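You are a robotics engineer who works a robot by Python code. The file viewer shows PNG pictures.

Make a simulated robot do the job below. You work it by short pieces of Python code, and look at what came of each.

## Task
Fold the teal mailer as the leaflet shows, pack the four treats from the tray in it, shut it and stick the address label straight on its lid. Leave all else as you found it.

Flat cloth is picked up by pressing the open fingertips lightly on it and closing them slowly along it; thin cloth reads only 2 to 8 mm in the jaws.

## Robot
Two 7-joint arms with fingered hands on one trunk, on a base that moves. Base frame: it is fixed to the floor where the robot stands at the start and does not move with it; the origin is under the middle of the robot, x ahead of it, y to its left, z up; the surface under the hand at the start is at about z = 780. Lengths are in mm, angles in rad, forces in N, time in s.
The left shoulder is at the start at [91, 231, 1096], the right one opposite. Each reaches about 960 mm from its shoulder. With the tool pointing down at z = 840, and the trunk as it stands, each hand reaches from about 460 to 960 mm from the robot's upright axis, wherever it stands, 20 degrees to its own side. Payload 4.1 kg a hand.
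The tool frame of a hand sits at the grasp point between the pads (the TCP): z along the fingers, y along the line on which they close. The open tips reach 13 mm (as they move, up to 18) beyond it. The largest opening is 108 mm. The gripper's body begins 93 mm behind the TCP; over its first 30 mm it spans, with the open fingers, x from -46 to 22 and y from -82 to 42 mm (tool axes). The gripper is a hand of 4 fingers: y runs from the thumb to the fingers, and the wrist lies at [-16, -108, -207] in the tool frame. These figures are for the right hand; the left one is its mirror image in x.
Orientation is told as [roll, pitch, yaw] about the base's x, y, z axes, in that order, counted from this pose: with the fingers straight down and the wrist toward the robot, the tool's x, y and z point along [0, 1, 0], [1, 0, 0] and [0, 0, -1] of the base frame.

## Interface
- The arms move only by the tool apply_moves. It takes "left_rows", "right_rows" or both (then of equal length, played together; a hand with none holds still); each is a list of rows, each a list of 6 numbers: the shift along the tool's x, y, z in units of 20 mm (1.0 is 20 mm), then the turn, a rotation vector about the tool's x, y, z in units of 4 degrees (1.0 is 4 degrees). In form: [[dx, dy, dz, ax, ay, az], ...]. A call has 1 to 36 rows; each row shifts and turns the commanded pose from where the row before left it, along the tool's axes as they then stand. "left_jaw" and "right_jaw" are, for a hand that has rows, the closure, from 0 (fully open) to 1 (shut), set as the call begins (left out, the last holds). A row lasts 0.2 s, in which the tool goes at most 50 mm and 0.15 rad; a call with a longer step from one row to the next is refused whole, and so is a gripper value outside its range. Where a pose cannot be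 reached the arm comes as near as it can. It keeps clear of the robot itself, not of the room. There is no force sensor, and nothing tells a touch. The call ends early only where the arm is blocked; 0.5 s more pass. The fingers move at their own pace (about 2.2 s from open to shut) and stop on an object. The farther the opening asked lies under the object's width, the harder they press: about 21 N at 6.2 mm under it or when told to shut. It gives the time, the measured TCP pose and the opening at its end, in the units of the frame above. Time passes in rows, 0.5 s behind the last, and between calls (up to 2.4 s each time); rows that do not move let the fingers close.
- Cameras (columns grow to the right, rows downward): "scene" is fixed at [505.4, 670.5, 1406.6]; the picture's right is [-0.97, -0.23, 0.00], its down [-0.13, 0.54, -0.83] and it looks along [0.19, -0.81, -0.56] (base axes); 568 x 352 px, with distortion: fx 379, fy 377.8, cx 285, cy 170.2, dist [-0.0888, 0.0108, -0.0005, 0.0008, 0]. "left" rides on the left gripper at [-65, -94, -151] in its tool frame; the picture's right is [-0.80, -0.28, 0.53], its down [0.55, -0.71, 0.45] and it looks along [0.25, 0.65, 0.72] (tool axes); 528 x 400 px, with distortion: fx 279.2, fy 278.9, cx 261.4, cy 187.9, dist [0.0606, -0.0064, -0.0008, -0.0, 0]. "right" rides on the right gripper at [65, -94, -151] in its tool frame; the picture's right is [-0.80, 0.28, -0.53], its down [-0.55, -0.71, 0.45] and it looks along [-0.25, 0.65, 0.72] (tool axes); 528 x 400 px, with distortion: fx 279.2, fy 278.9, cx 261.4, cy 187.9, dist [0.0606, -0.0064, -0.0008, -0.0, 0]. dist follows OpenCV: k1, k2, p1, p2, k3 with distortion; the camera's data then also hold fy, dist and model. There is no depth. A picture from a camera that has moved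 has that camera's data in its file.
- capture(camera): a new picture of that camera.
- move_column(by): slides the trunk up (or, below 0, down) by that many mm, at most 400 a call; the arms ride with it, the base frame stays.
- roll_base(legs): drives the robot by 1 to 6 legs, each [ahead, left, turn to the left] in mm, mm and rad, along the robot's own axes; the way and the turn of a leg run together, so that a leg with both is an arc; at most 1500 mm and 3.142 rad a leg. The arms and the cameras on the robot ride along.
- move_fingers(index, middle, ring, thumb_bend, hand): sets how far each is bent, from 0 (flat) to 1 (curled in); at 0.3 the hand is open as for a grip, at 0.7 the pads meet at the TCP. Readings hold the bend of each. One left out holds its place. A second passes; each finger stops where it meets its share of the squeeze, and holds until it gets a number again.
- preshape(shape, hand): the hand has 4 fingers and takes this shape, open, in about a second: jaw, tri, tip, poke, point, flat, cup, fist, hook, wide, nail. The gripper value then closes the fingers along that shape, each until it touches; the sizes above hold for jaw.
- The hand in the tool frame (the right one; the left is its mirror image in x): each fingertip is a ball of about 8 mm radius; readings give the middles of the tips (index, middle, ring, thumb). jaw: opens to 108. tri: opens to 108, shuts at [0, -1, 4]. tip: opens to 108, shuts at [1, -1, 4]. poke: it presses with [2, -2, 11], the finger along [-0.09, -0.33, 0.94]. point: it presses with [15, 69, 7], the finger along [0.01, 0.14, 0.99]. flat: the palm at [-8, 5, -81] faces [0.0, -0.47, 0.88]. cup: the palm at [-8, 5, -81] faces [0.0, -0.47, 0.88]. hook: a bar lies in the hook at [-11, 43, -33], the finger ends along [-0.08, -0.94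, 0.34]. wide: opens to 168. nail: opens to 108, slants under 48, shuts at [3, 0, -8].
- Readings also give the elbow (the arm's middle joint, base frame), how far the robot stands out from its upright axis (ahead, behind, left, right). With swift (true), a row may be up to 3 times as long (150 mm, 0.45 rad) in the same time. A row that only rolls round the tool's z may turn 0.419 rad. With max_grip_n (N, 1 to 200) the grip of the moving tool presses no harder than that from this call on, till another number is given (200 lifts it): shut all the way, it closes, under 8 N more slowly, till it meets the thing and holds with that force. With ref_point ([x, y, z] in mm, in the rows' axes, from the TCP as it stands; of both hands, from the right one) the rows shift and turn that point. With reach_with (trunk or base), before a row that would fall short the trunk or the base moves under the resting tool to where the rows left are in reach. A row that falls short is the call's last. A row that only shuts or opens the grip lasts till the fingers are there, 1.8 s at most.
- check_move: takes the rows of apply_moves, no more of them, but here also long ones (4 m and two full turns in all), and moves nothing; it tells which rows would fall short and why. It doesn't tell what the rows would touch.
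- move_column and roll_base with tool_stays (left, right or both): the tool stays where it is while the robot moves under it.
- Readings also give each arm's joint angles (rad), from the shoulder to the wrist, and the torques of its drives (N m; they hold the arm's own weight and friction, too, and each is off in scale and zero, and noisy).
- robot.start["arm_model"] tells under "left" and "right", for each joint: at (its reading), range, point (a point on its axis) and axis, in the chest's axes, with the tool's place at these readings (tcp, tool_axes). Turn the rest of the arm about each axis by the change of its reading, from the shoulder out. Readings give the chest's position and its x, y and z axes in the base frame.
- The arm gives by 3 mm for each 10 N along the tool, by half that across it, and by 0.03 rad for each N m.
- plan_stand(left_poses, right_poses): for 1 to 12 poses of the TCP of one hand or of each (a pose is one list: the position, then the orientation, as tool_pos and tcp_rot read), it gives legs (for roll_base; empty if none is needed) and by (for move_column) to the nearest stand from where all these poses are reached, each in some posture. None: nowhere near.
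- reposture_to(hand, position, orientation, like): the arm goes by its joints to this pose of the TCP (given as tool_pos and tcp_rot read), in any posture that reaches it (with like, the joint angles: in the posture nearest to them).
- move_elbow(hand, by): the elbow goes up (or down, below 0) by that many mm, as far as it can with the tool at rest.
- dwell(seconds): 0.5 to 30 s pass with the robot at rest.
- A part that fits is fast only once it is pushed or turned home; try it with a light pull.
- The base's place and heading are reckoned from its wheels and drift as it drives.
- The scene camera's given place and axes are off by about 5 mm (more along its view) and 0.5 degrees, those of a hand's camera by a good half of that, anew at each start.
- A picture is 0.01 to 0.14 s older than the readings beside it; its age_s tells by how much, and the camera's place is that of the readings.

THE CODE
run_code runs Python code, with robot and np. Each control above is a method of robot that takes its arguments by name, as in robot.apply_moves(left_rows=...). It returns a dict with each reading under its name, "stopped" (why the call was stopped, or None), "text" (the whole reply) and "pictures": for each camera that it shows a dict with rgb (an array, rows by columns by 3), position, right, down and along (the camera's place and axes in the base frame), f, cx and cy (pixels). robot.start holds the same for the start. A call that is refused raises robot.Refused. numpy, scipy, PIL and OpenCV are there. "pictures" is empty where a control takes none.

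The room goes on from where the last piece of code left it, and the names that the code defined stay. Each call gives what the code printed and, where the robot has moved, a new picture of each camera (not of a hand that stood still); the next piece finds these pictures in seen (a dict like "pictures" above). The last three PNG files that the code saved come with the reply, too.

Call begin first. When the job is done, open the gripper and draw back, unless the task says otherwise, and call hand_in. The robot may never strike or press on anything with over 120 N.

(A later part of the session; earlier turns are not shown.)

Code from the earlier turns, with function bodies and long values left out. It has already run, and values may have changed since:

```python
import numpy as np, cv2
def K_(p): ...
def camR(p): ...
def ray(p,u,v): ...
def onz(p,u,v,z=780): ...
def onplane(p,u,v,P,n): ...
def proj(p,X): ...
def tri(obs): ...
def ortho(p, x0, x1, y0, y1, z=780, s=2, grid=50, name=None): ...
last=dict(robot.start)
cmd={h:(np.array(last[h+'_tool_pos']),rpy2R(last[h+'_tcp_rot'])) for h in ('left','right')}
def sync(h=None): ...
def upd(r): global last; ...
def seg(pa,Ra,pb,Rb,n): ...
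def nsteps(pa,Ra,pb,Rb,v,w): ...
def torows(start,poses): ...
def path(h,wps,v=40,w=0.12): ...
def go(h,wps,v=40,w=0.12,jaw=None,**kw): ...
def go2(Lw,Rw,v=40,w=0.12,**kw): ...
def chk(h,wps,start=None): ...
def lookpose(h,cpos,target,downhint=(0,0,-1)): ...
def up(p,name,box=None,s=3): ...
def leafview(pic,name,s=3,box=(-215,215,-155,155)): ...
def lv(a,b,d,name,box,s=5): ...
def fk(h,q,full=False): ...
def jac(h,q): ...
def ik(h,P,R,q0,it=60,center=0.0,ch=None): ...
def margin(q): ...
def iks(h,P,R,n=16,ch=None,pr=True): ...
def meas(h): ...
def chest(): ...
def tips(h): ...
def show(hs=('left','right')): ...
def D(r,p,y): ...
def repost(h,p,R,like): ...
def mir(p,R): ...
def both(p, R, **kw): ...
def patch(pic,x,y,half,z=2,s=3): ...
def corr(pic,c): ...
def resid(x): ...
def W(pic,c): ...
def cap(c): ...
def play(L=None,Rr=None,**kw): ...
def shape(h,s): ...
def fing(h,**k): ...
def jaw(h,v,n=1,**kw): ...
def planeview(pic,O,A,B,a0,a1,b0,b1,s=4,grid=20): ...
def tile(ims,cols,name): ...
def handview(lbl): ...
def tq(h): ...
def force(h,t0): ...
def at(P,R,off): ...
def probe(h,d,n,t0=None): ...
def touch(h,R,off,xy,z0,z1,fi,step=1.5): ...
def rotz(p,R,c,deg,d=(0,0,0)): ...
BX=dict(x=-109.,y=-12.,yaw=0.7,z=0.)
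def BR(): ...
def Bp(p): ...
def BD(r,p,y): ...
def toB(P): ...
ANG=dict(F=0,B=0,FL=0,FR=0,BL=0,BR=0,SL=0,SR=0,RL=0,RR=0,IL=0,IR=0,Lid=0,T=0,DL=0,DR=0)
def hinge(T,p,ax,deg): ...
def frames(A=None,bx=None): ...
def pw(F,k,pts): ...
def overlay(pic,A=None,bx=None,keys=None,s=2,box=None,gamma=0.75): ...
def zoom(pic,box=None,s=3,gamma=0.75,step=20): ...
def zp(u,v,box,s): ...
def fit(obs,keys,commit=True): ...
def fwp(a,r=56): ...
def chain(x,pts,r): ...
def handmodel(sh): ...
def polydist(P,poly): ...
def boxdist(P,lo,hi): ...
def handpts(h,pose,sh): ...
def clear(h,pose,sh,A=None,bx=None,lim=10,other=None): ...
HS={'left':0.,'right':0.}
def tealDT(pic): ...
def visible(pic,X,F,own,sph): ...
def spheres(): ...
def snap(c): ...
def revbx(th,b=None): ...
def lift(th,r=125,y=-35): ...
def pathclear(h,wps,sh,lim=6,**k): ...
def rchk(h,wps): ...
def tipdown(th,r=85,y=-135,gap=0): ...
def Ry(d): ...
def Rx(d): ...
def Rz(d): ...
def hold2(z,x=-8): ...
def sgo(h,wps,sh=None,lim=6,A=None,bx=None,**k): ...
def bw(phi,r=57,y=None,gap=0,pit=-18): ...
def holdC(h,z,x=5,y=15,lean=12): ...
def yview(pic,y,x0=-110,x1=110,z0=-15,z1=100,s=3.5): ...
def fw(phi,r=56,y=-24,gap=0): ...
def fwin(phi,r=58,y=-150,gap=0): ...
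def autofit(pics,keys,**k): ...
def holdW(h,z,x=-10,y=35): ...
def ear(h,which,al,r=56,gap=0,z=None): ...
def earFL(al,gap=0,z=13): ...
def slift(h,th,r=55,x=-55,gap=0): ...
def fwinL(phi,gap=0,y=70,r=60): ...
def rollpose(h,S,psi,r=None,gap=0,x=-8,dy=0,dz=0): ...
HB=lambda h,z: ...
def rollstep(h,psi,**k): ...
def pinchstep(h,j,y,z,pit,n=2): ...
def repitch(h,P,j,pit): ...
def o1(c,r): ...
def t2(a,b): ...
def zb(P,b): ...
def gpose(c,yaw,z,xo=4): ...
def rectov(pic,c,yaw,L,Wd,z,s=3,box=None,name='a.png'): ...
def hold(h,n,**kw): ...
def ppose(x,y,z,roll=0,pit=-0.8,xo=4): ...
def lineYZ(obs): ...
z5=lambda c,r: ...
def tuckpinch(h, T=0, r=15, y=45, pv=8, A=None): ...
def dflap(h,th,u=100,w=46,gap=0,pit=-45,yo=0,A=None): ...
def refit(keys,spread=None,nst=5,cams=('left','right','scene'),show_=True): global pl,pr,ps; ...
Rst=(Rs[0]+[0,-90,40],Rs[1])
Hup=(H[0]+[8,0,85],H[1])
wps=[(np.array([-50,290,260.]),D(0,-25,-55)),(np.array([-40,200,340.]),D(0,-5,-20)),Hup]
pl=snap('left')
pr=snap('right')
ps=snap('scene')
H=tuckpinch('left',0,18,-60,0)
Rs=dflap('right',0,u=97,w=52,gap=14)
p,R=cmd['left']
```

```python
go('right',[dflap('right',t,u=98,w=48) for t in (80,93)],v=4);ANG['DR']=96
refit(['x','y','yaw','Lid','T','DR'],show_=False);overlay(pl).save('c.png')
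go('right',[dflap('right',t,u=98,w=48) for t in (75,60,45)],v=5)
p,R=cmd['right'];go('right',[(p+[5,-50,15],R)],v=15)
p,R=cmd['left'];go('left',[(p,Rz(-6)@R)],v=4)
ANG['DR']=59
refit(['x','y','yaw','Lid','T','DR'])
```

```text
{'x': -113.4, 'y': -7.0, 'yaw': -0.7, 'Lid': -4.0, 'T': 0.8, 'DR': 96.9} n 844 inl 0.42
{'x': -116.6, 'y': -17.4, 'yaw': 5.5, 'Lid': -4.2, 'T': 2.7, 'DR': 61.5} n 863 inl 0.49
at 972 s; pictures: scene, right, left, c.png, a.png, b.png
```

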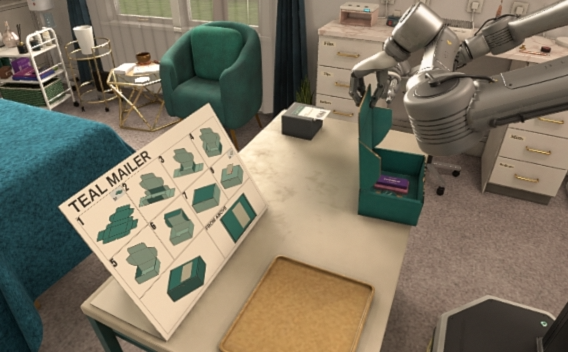

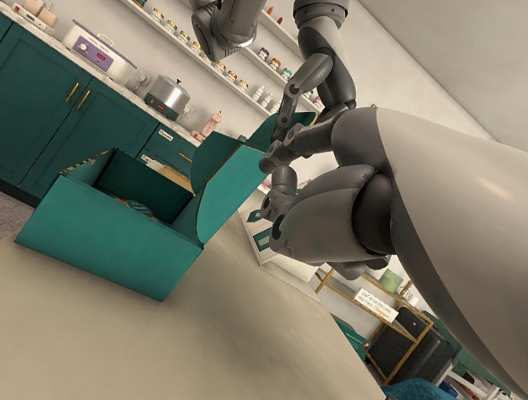

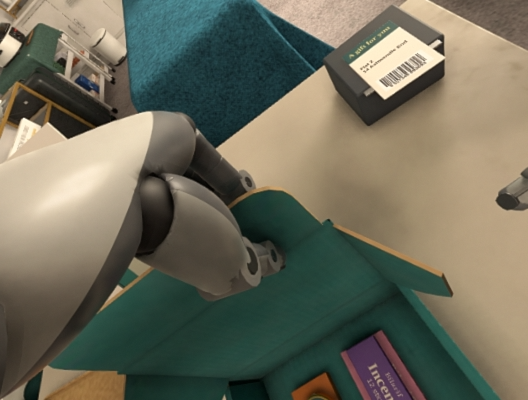

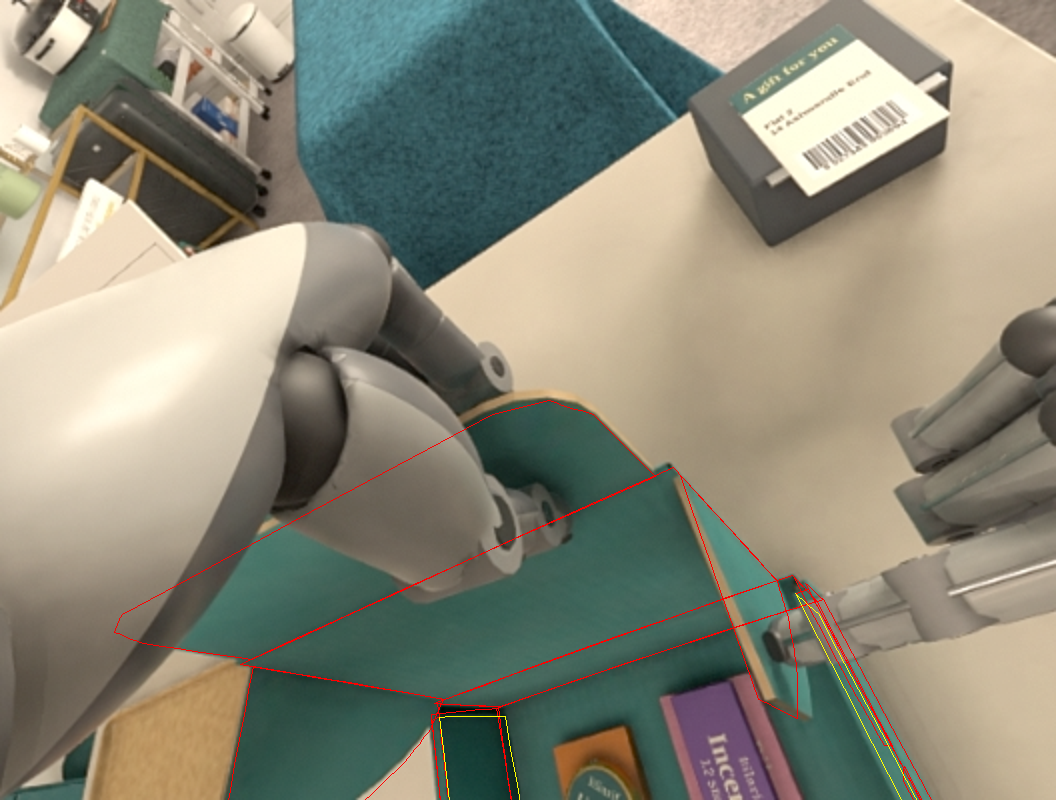

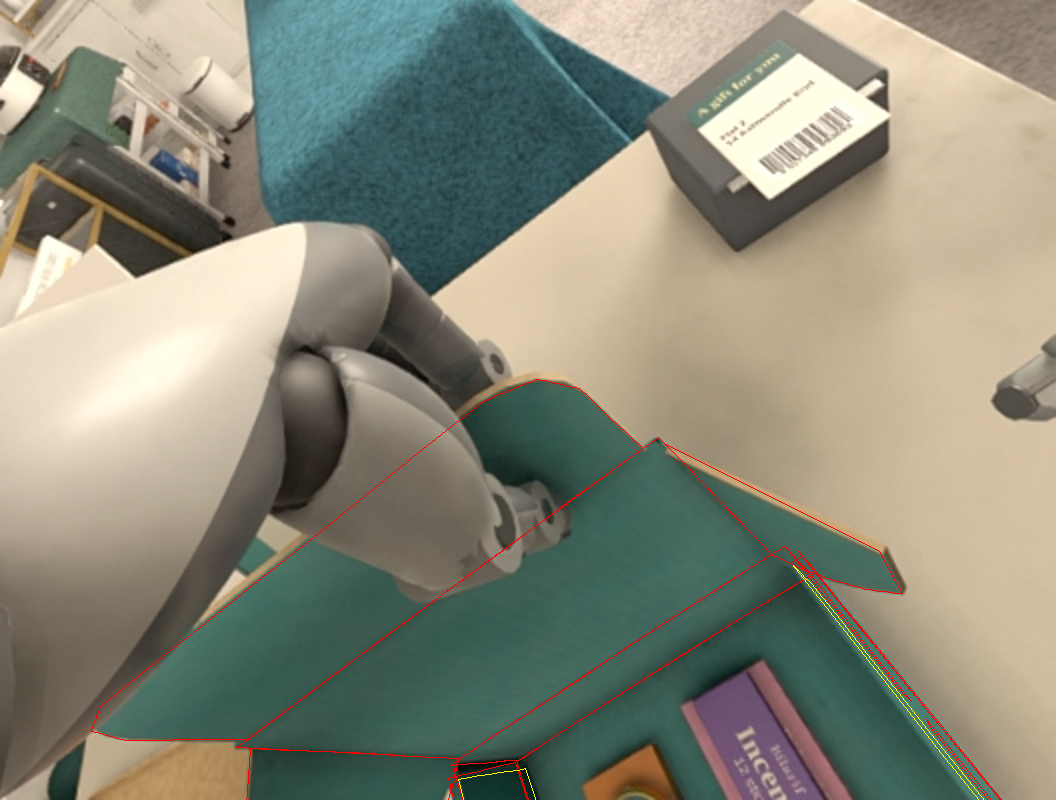

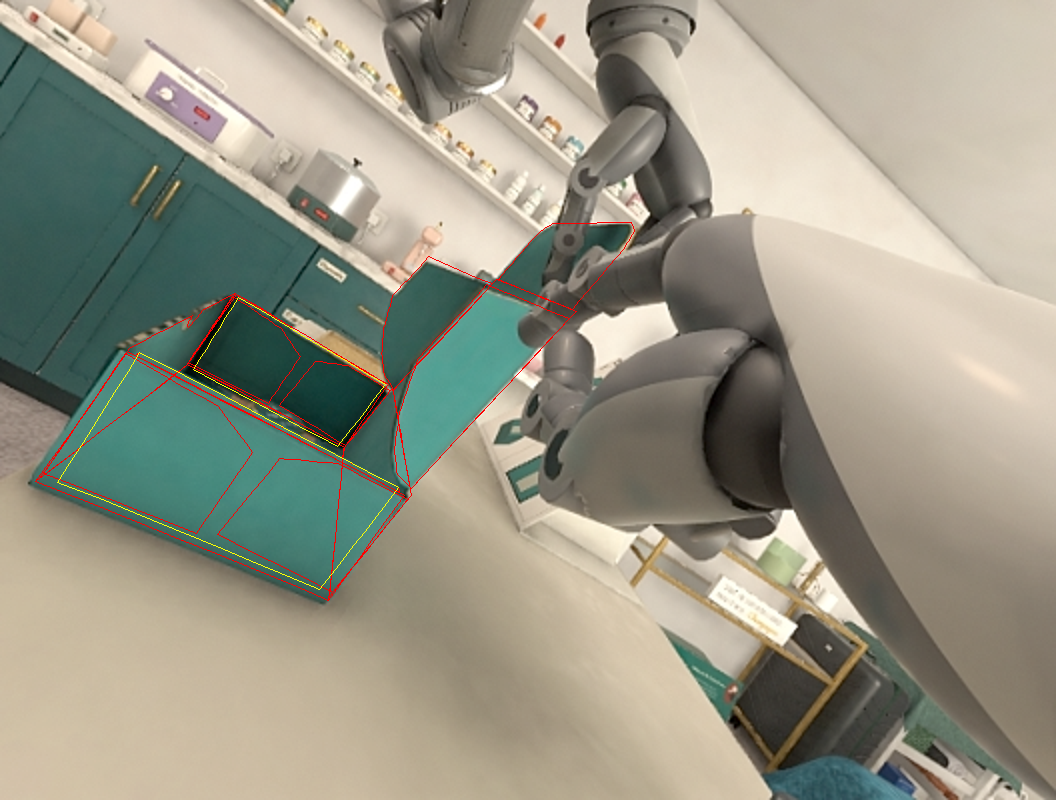

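```python
hold('left',3,left_jaw=0.6);upd(robot.dwell(seconds=0.8));HS['left']=0.6
p,R=cmd['left'];sgo('left',[(p+[6,0,80],R),(p+[20,60,100],R)],v=15)
p,R=cmd['right'];sgo('right',[(p+[-80,-30,10],D(0,-35,90))],v=25)
shape('right','jaw');jaw('right',0.62);HS['right']=0.62
refit(['x','y','yaw','Lid','T'],nst=3)
def wallpinch(h,x=-28,z=42,pit=0,roll=8):
    s=1 if h=='left' else -1
    return (Bp((x,s*110.5,z)),BD(s*roll,pit,-s*90))
for z in (110,42):
    for j in (0.62,0.9): print(z,j,clear('right',wallpinch('right',z=z),j,lim=15))
Wp=wallpinch('right')
for T,pv in ((0,-8),(30,0),(60,8),(85,14),(100,18)):
    P=tuckpinch('left',T,45,10,pv);print(T,P[0].round(),clear('left',P,0.97,A={'T':T},lim=15,other=(Wp,0.9)))
```

```text
left steps 13 []
every row is in reach
right steps 8 []
every row is in reach
{'x': -116.4, 'y': -16.0, 'yaw': 5.4, 'Lid': -2.0, 'T': 1.1} n 816 inl 0.44
110 0.62 
110 0.9 
42 0.62 
42 0.9 index/IR:1 middle/IR:1 ring/IR:1 thumb/SR:1 index/FR:3 middle/FR:3 ring/FR:4 ring/BR:5 thumb/FR:5 index/SR:7 middle/SR:7 ring/SR:7 thumb/IR:7 index/RR:12 thumb/RR:14
0 [-24.   3. 255.] ring/T:0 thumb/T:0 index/T:1 middle/T:1
30 [-46.   1. 252.] index/T:0 middle/T:0 ring/T:0 thumb/T:1
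60 [-64.  -1. 237.] index/T:-1 middle/T:-1 ring/T:0 thumb/T:1
85 [-72.  -2. 219.] index/T:-1 middle/T:-1 ring/T:0 thumb/T:1
100 [-73.  -2. 207.] index/T:-2 middle/T:-2 ring/T:0 thumb/T:1
at 982 s; pictures: scene, right, left, a.png, b.png
```

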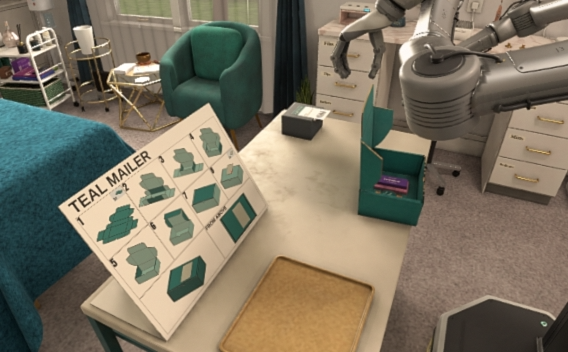

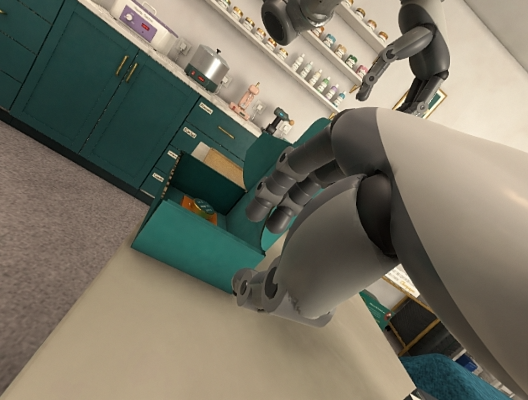

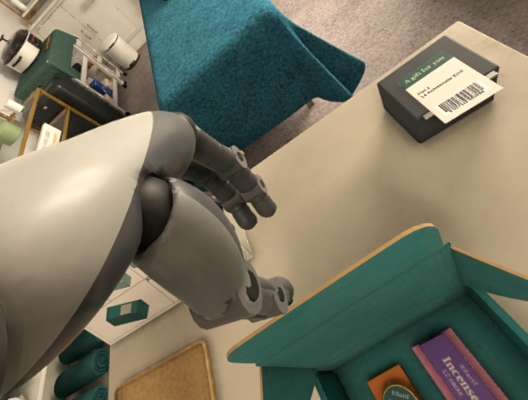

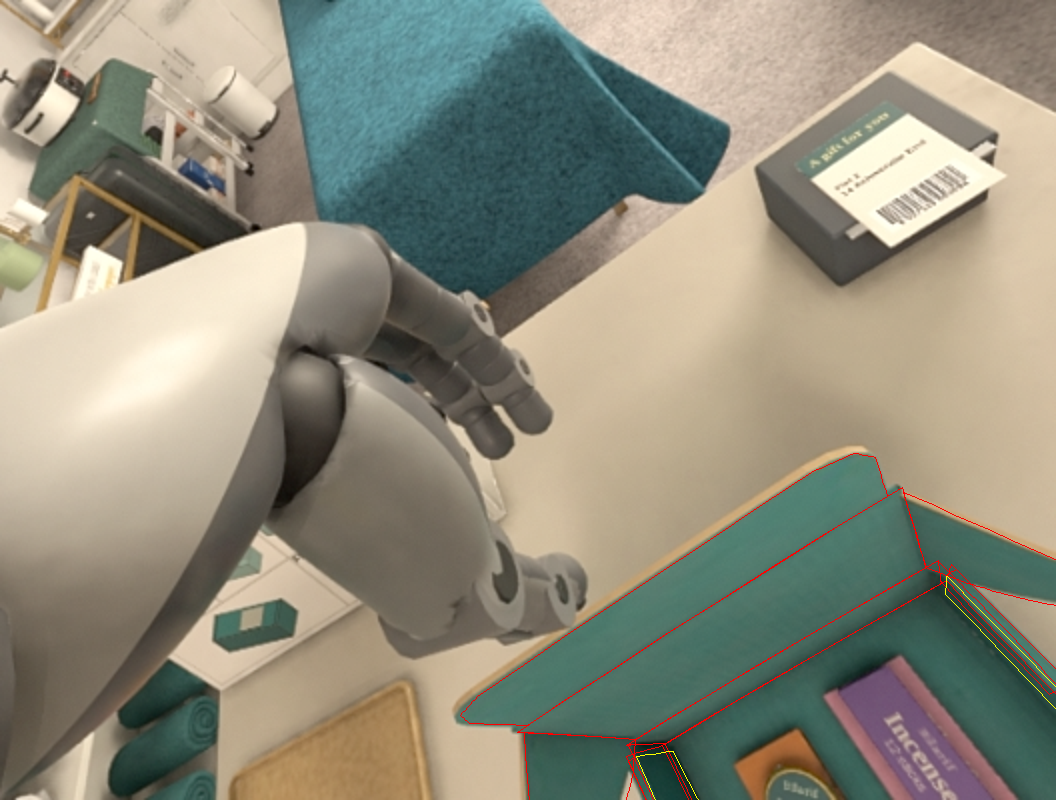

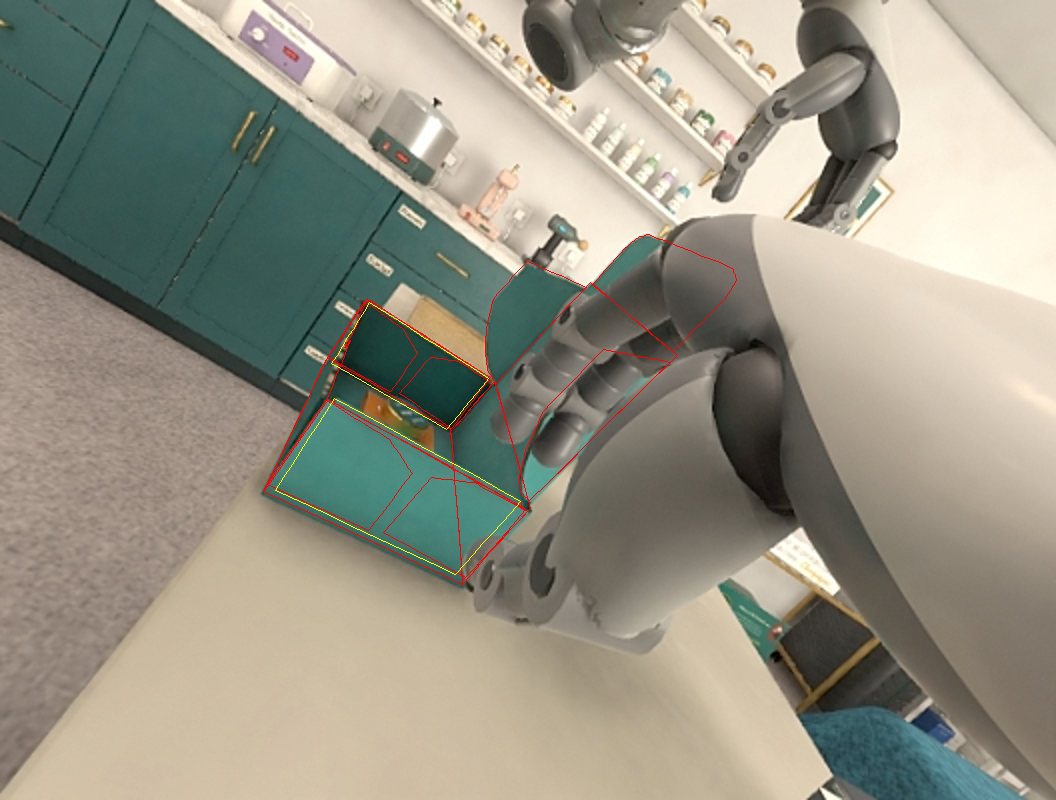

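```python
W0=wallpinch('right',z=112)
sgo('right',[(W0[0]+[-5,-50,10],BD(-6,-12,90)),W0,wallpinch('right')],v=18)
hold('right',4,right_jaw=1.0);upd(robot.dwell(seconds=0.8));HS['right']=0.92;print(last['right_grip_width'],toB(tips('right')).round(1))
def movebox(h,dx,dy,dyaw,v=5,dz=0):
    p,R=cmd[h];c=np.array([BX['x'],BX['y'],0]);wps=[]
    for f in (0.25,0.5,0.75,1): wps.append((c+[dx*f,dy*f,dz]+Rz(dyaw*f)@(p-c),Rz(dyaw*f)@R))
    go(h,wps,v=v);BX['x']+=dx;BX['y']+=dy;BX['yaw']+=dyaw
movebox('right',40,4,-5.4)
refit(['x','y','yaw','Lid','T'],nst=3)
```

```text
right steps 20 []
every row is in reach
3.8 [[ -34.3 -105.5   34. ]
 [ -14.7 -104.4   37.5]
 [   1.  -103.6   44.5]
 [ -25.2 -123.9   36.6]]
{'x': -81.7, 'y': -14.0, 'yaw': 1.7, 'Lid': -2.5, 'T': 4.3} n 740 inl 0.47
at 991 s; pictures: scene, right, a.png, b.png
```

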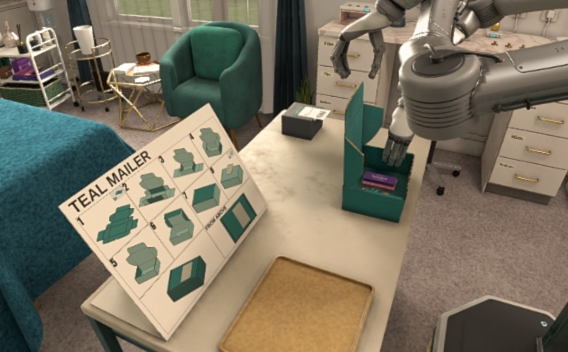

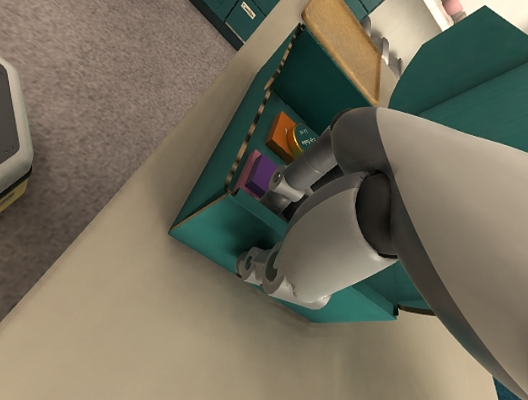

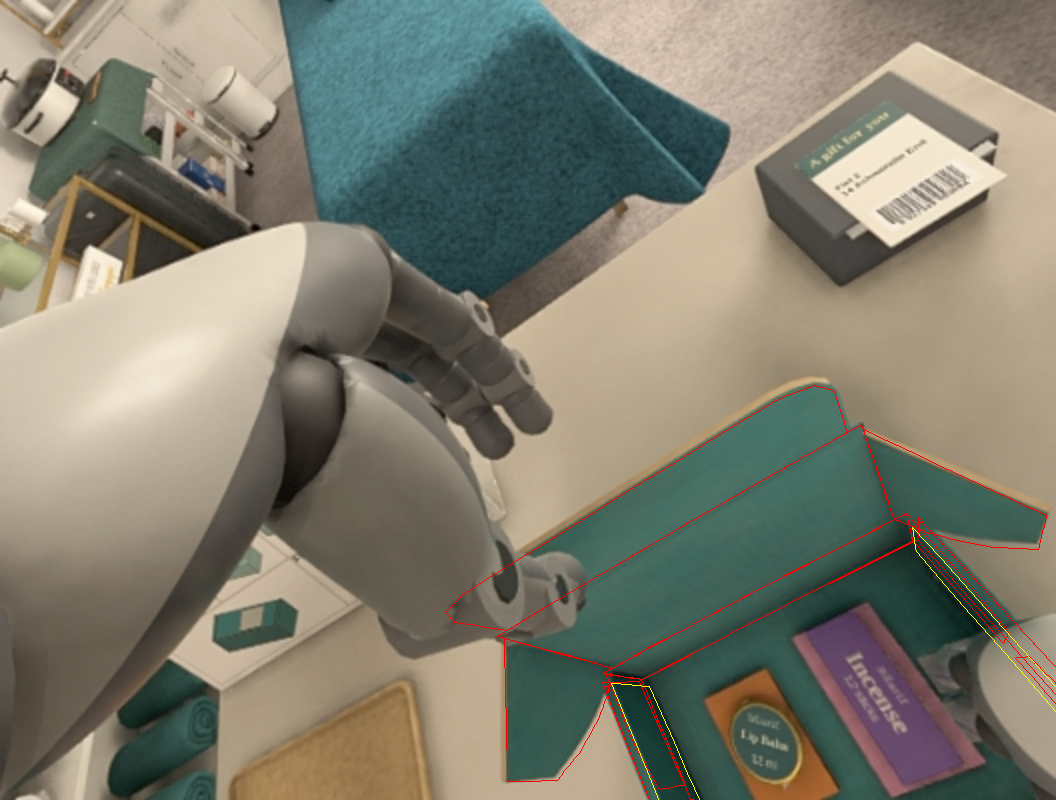

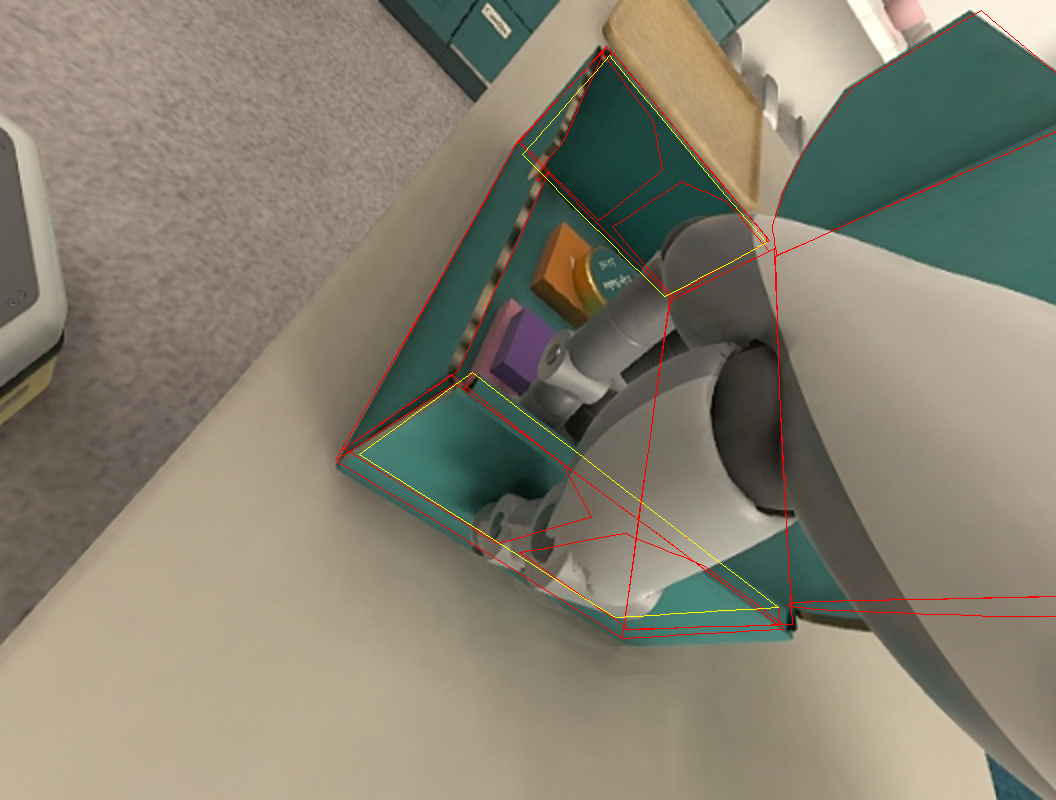

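```python
ANG['Lid']=-1.0;ANG['T']=0.5
H=tuckpinch('left',0,46,8,-8);L0=ANG['Lid']
def tarc(T): return tuckpinch('left',T,46,8,np.interp(T,[0,30,60,85,105],[-8,0,8,14,18]),A={'Lid':np.interp(T,[0,25,60,105],[L0,8,6,2])})
sgo('left',[(H[0]+[0,0,60],H[1]),H],v=15)
arc=[tarc(T) for T in range(10,110,10)]
print(chk('left',path('left',arc,v=20,w=0.1)))
q=np.array(last['left_joint angles'])
for P in arc[::2]+arc[-1:]:
    q,e,pts=ik('left',*P,q,it=40);print(P[0].round(),q.round(2),round(e,3),'elb',pts[3].round(),'wr',pts[5].round(),clear('left',P,0.97,A={'T':-60},lim=25,other=(cmd['right'],0.9)))
pl=snap('left');pr=snap('right');overlay(pl).save('a.png');show()
```

```text
left steps 7 []
every row is in reach
every row is in reach
left fingertips at the last pose, as now bent (base frame): [[489.0, -202.0, 1012.0], [492.0, -185.0, 1012.0], [491.0, -166.0, 1013.0], [482.0, -190.0, 953.0]]
[-10.  -4. 257.] [ 1.    0.51 -1.27  2.02  0.19 -1.69  1.58] 0.0 elb [-213.  338.  372.] wr [-167.    8.  431.] 
[-41.  -5. 249.] [ 0.93  0.49 -1.5   2.04 -0.3  -1.75  1.72] 0.0 elb [-231.  341.  343.] wr [-247.    5.  360.] 
[-49.  -5. 239.] [ 0.9   0.47 -1.63  1.94 -0.59 -1.78  1.81] 0.0 elb [-240.  336.  327.] wr [-276.    4.  299.] 
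[-53.  -5. 226.] [ 0.88  0.43 -1.73  1.77 -0.84 -1.81  1.92] 0.0 elb [-248.  326.  312.] wr [-287.    4.  232.] 
[-51.  -5. 212.] [ 0.85  0.37 -1.8   1.54 -1.03 -1.87  2.05] 0.0 elb [-256.  308.  297.] wr [-280.    4.  162.] 
[-48.  -5. 204.] [ 0.84  0.34 -1.83  1.4  -1.11 -1.9   2.12] 0.0 elb [-260.  295.  289.] wr [-269.    5.  127.] 
left pos [  9.4  -1.6 255.7] rpy [ 0.1 -3.4  1.3] err [ 0.3  1.7 -1. ] [ 0.1 -0.1 -0.4] w 44.0 elb [-207.  331.  388.] q [ 1.04  0.51 -1.16  1.94  0.44 -1.66  1.48]
right pos [-100.9 -123.8   40.7] rpy [-7.8 -0.1 89.8] err [ 3.5 -1.3 -1.3] [ 0.1  0.2 -0.2] w 3.9 elb [-261. -471.  433.] q [ 1.03  0.88 -1.7   1.53 -1.11  0.36  1.86]
t 992.8 stopped None
at 993 s; pictures: scene, left, a.png
```

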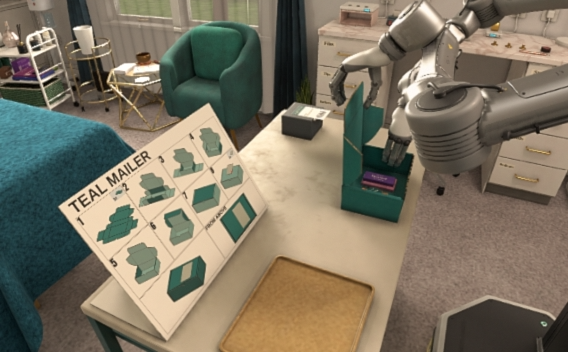

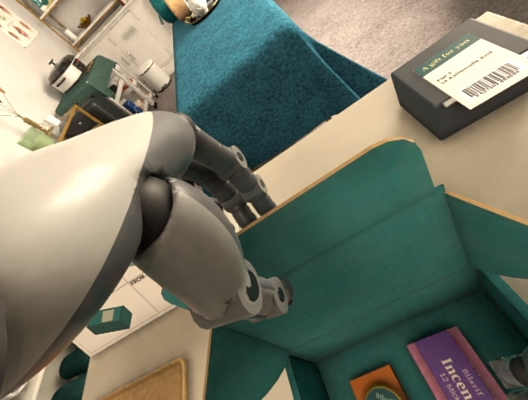

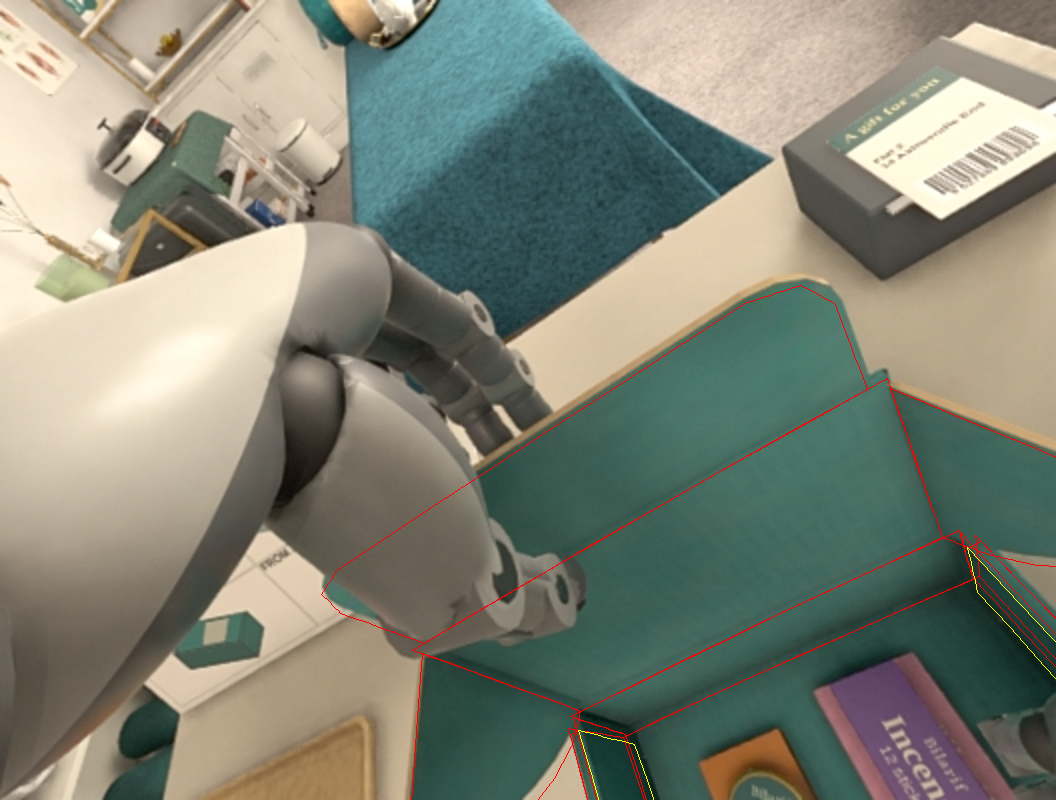

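```python
hold('left',4,left_jaw=1.0);upd(robot.dwell(seconds=0.8));HS['left']=0.97;print(last['left_grip_width'],toB(tips('left')).round(1))
go('left',arc[:5],v=4,w=0.05);ANG['T']=48;ANG['Lid']=7
refit(['Lid','T','B'],nst=4);ps_=overlay(ps,s=4,box=(290,40,480,240));ps_.save('c.png');show(['left'])
```

```text
0.1 [[ 94.8   2.3 253.1]
 [ 94.7  19.8 251.2]
 [ 94.9  36.9 255.4]
 [ 80.6   8.8 251.1]]
{'Lid': 21.2, 'T': 19.1, 'B': 82.3} n 530 inl 0.49
left pos [-50.4  -3.1 244.7] rpy [  0.3 -48.1   0.9] err [-0.9  1.9  5.8] [ 0.2 -0.5 -0.5] w 0.1 elb [-246.  342.  327.] q [ 0.9   0.49 -1.63  1.96 -0.61 -1.77  1.8 ]
t 1001.6 stopped None
at 1002 s; pictures: scene, left, a.png, b.png, c.png
```

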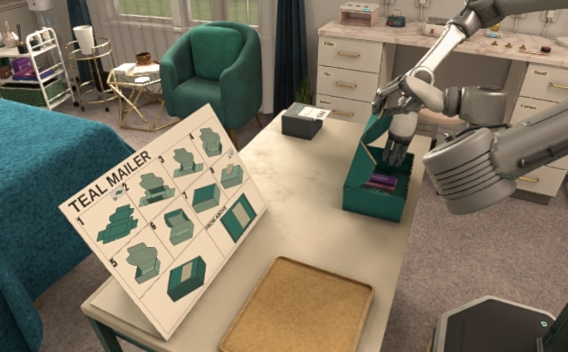

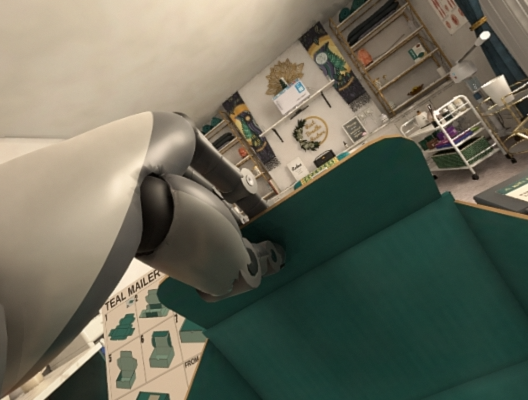

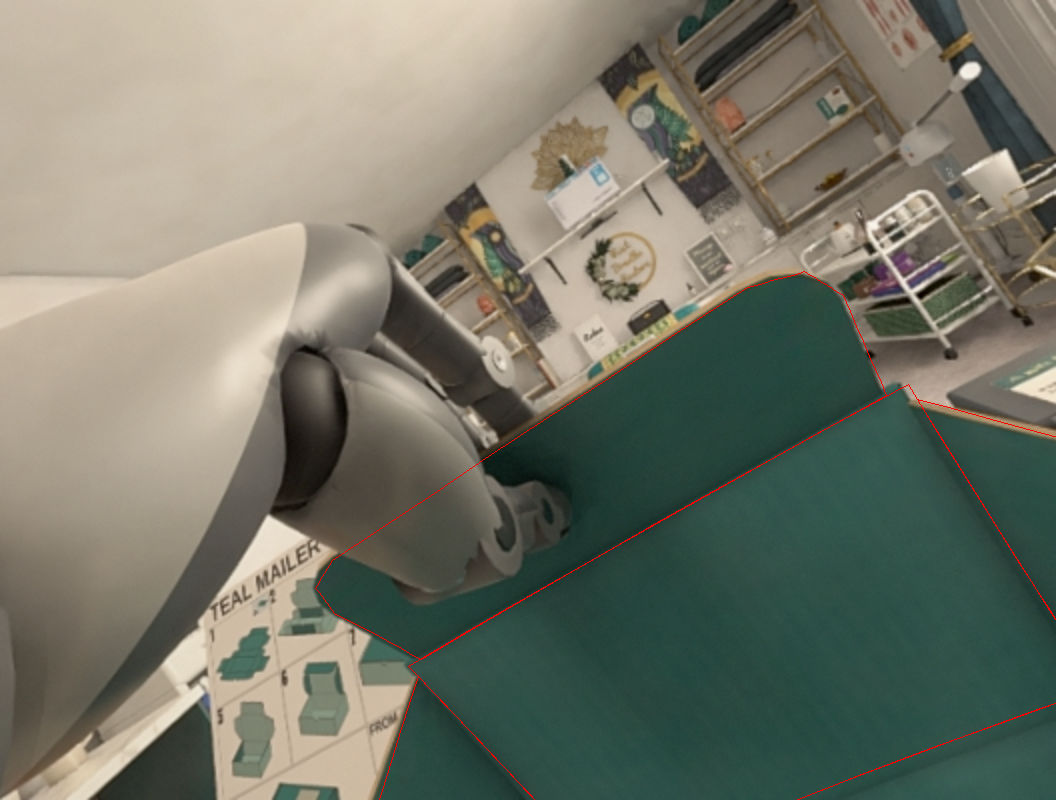

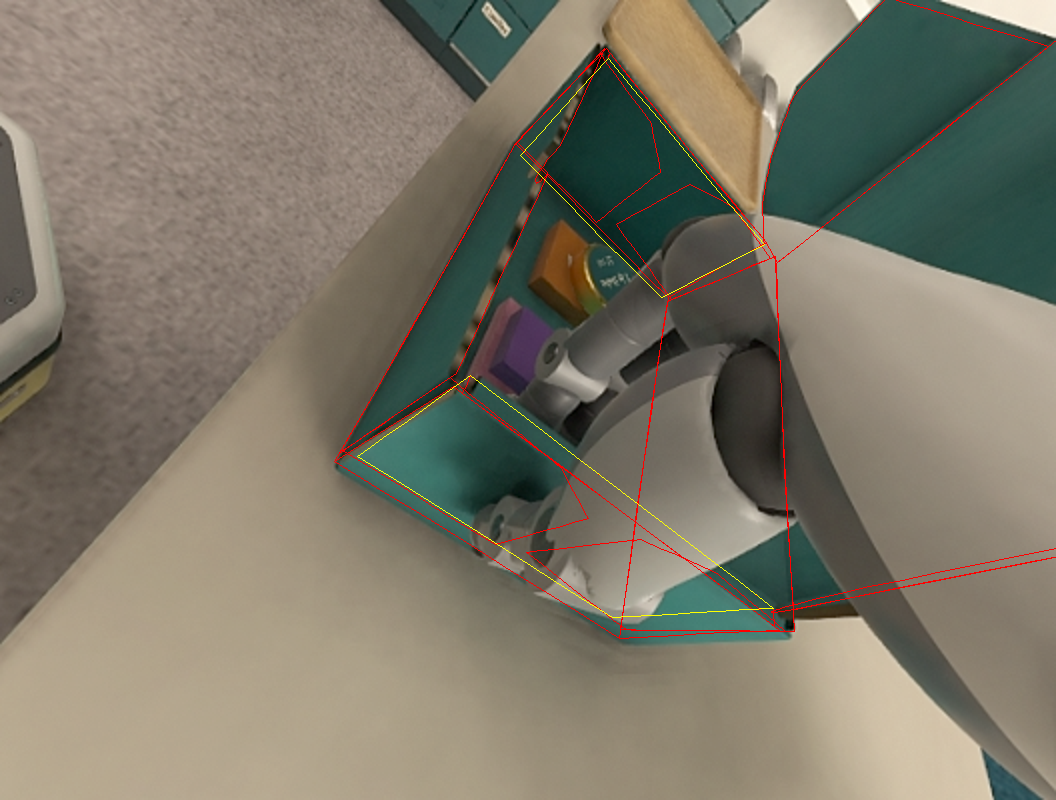

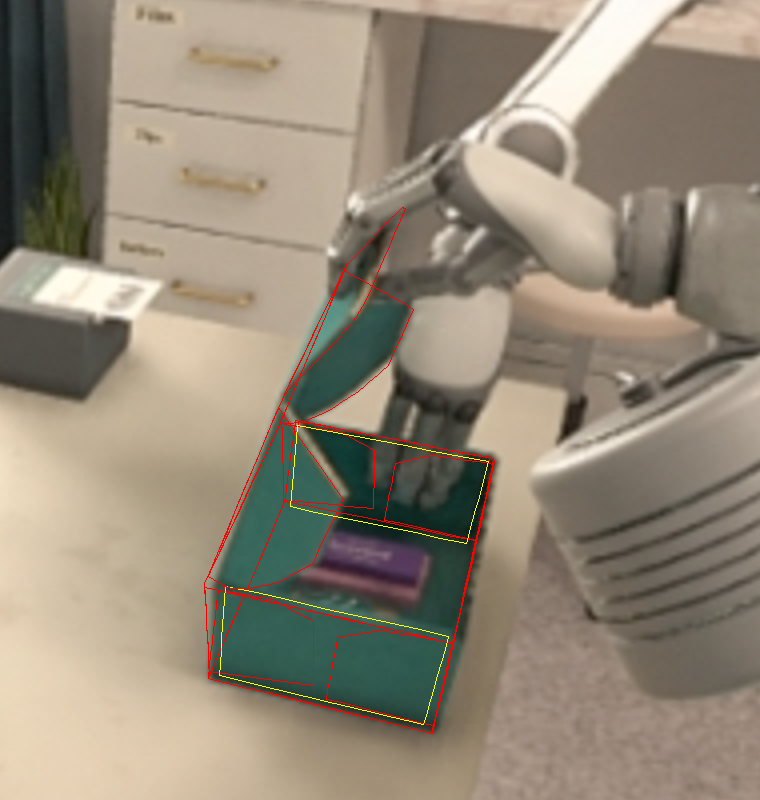

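```python
ANG['B']=86.3
def tarc2(T,L,pv): return tuckpinch('left',T,45,8,pv,A={'Lid':L})
go('left',[tarc2(58,2,2),tarc2(66,1,4)],v=3,w=0.05);show(['left']);ANG['T']=60;ANG['Lid']=4
refit(['Lid','T','B'],nst=5,spread=dict(T=10,Lid=5));overlay(ps,s=4,box=(290,40,480,240)).save('c.png')
```

```text
left pos [-42.2  -3.1 236.1] rpy [ -0.5 -60.    2.1] err [-2.7  1.7  4.7] [-0.2 -0.7 -0.1] w 0.1 elb [-253.  332.  311.] q [ 0.86  0.46 -1.67  1.79 -0.84 -1.76  1.89]
t 1003.3 stopped None
{'Lid': 11.3, 'T': 54.4, 'B': 81.1} n 561 inl 0.49
at 1003 s; pictures: scene, left, a.png, b.png, c.png
```

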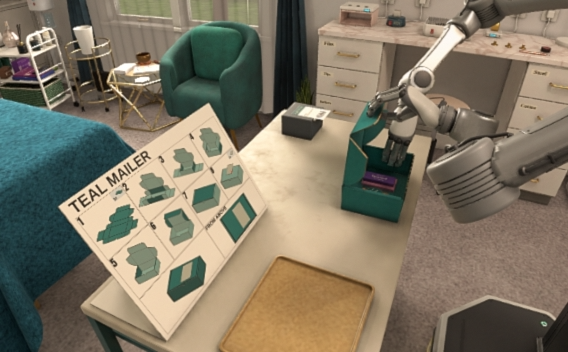

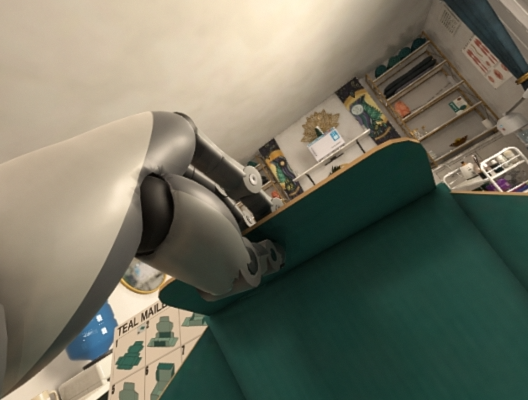

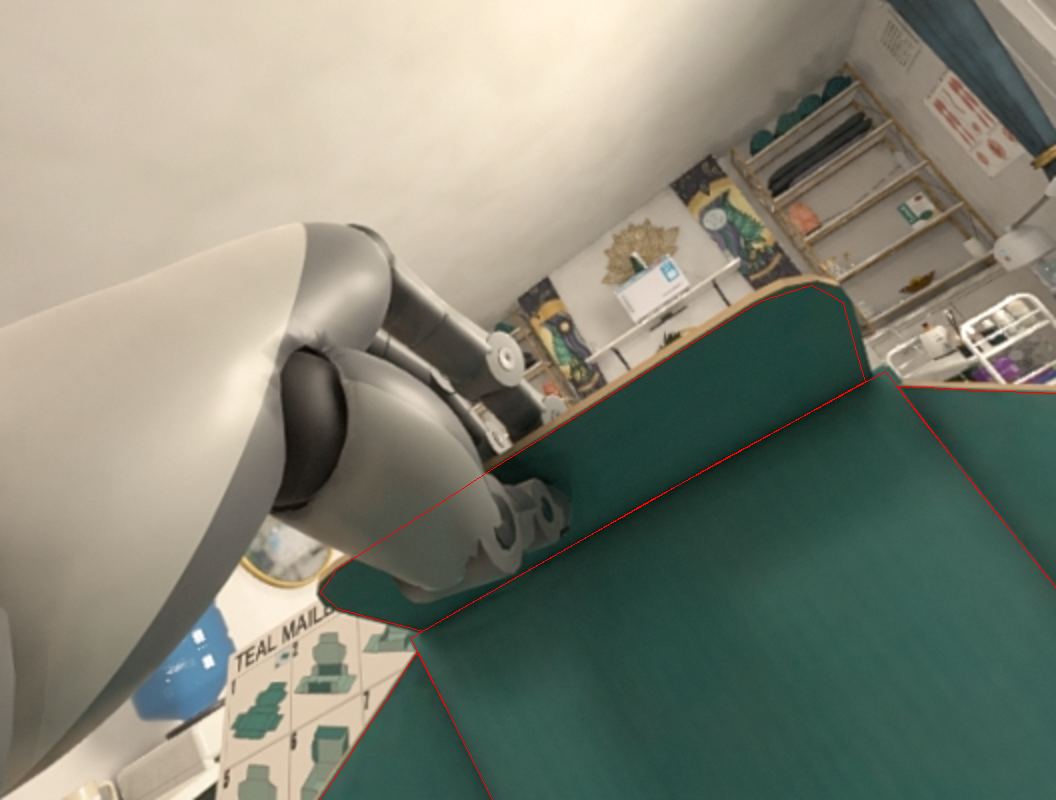

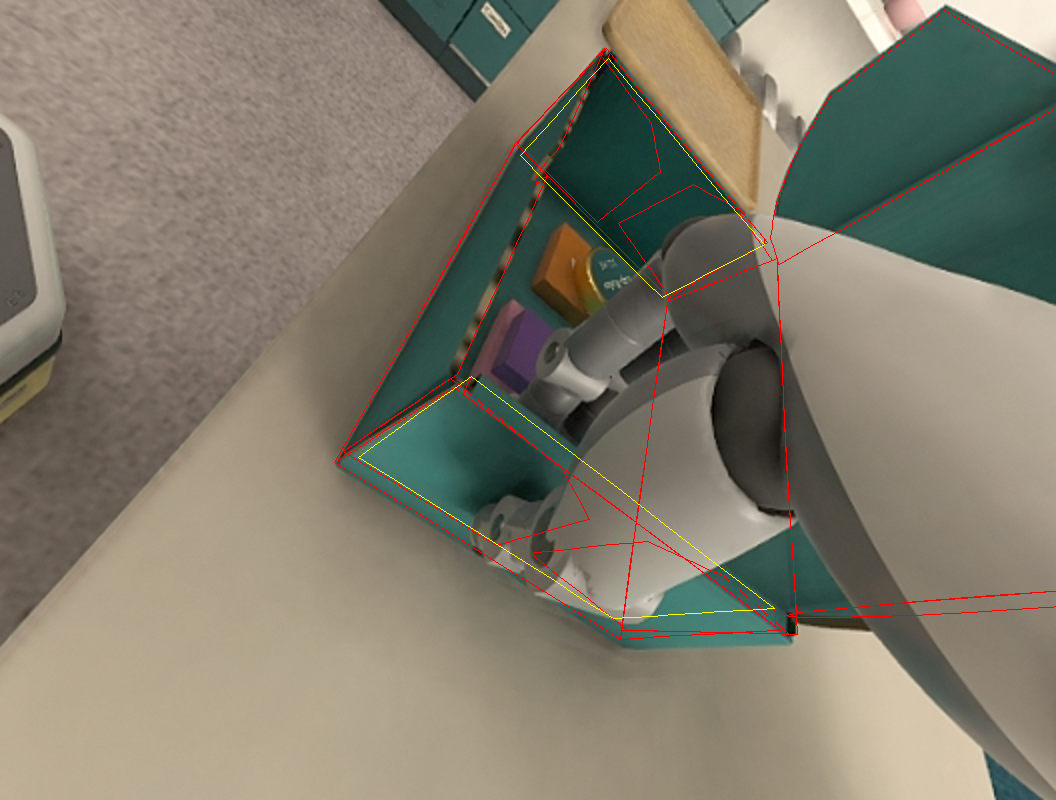

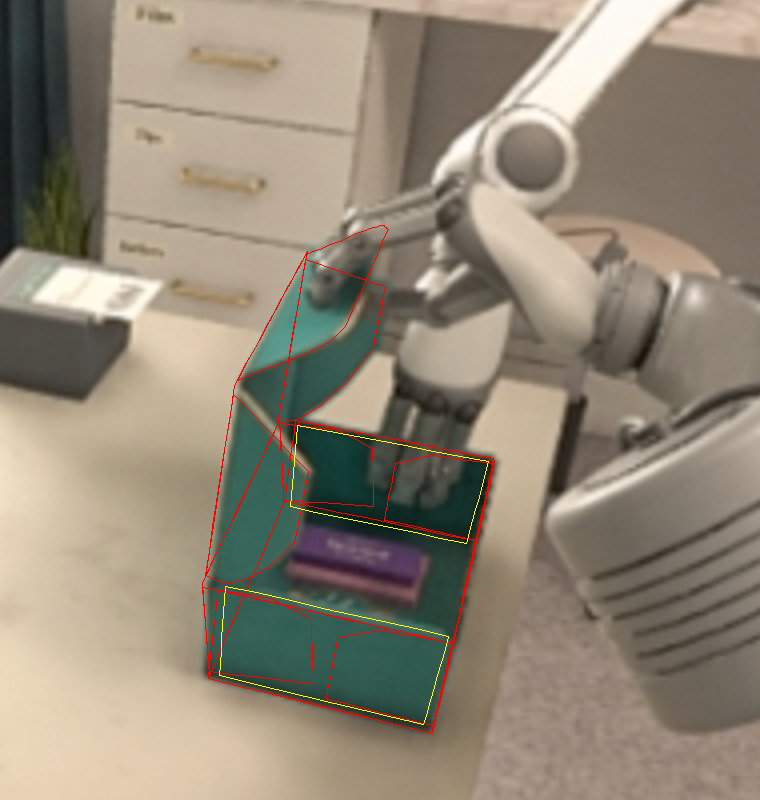

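```python
ANG['B']=85
wps=[tarc2(78,2,6),tarc2(90,2,10),tarc2(103,2,14)];print(rchk('left',wps))
go('left',wps,v=4,w=0.05);show(['left']);ANG['T']=98;ANG['Lid']=4
refit(['Lid','T','B'],nst=5,spread=dict(T=8,Lid=5));overlay(ps,s=4,box=(290,40,480,240)).save('c.png')
```

```text
every row is in reach
True
left pos [-42.8  -3.2 204.9] rpy [  3.8 -86.8  -2.6] err [-1.5  1.6  1.7] [ 0.2 -0.8 -0.5] w 0.1 elb [-298.  304.  257.] q [ 0.71  0.34 -1.63  1.31 -1.36 -1.76  2.12]
t 1006.0 stopped None
{'Lid': 10.2, 'T': 100.8, 'B': 81.0} n 553 inl 0.45
at 1006 s; pictures: scene, left, a.png, b.png, c.png
```

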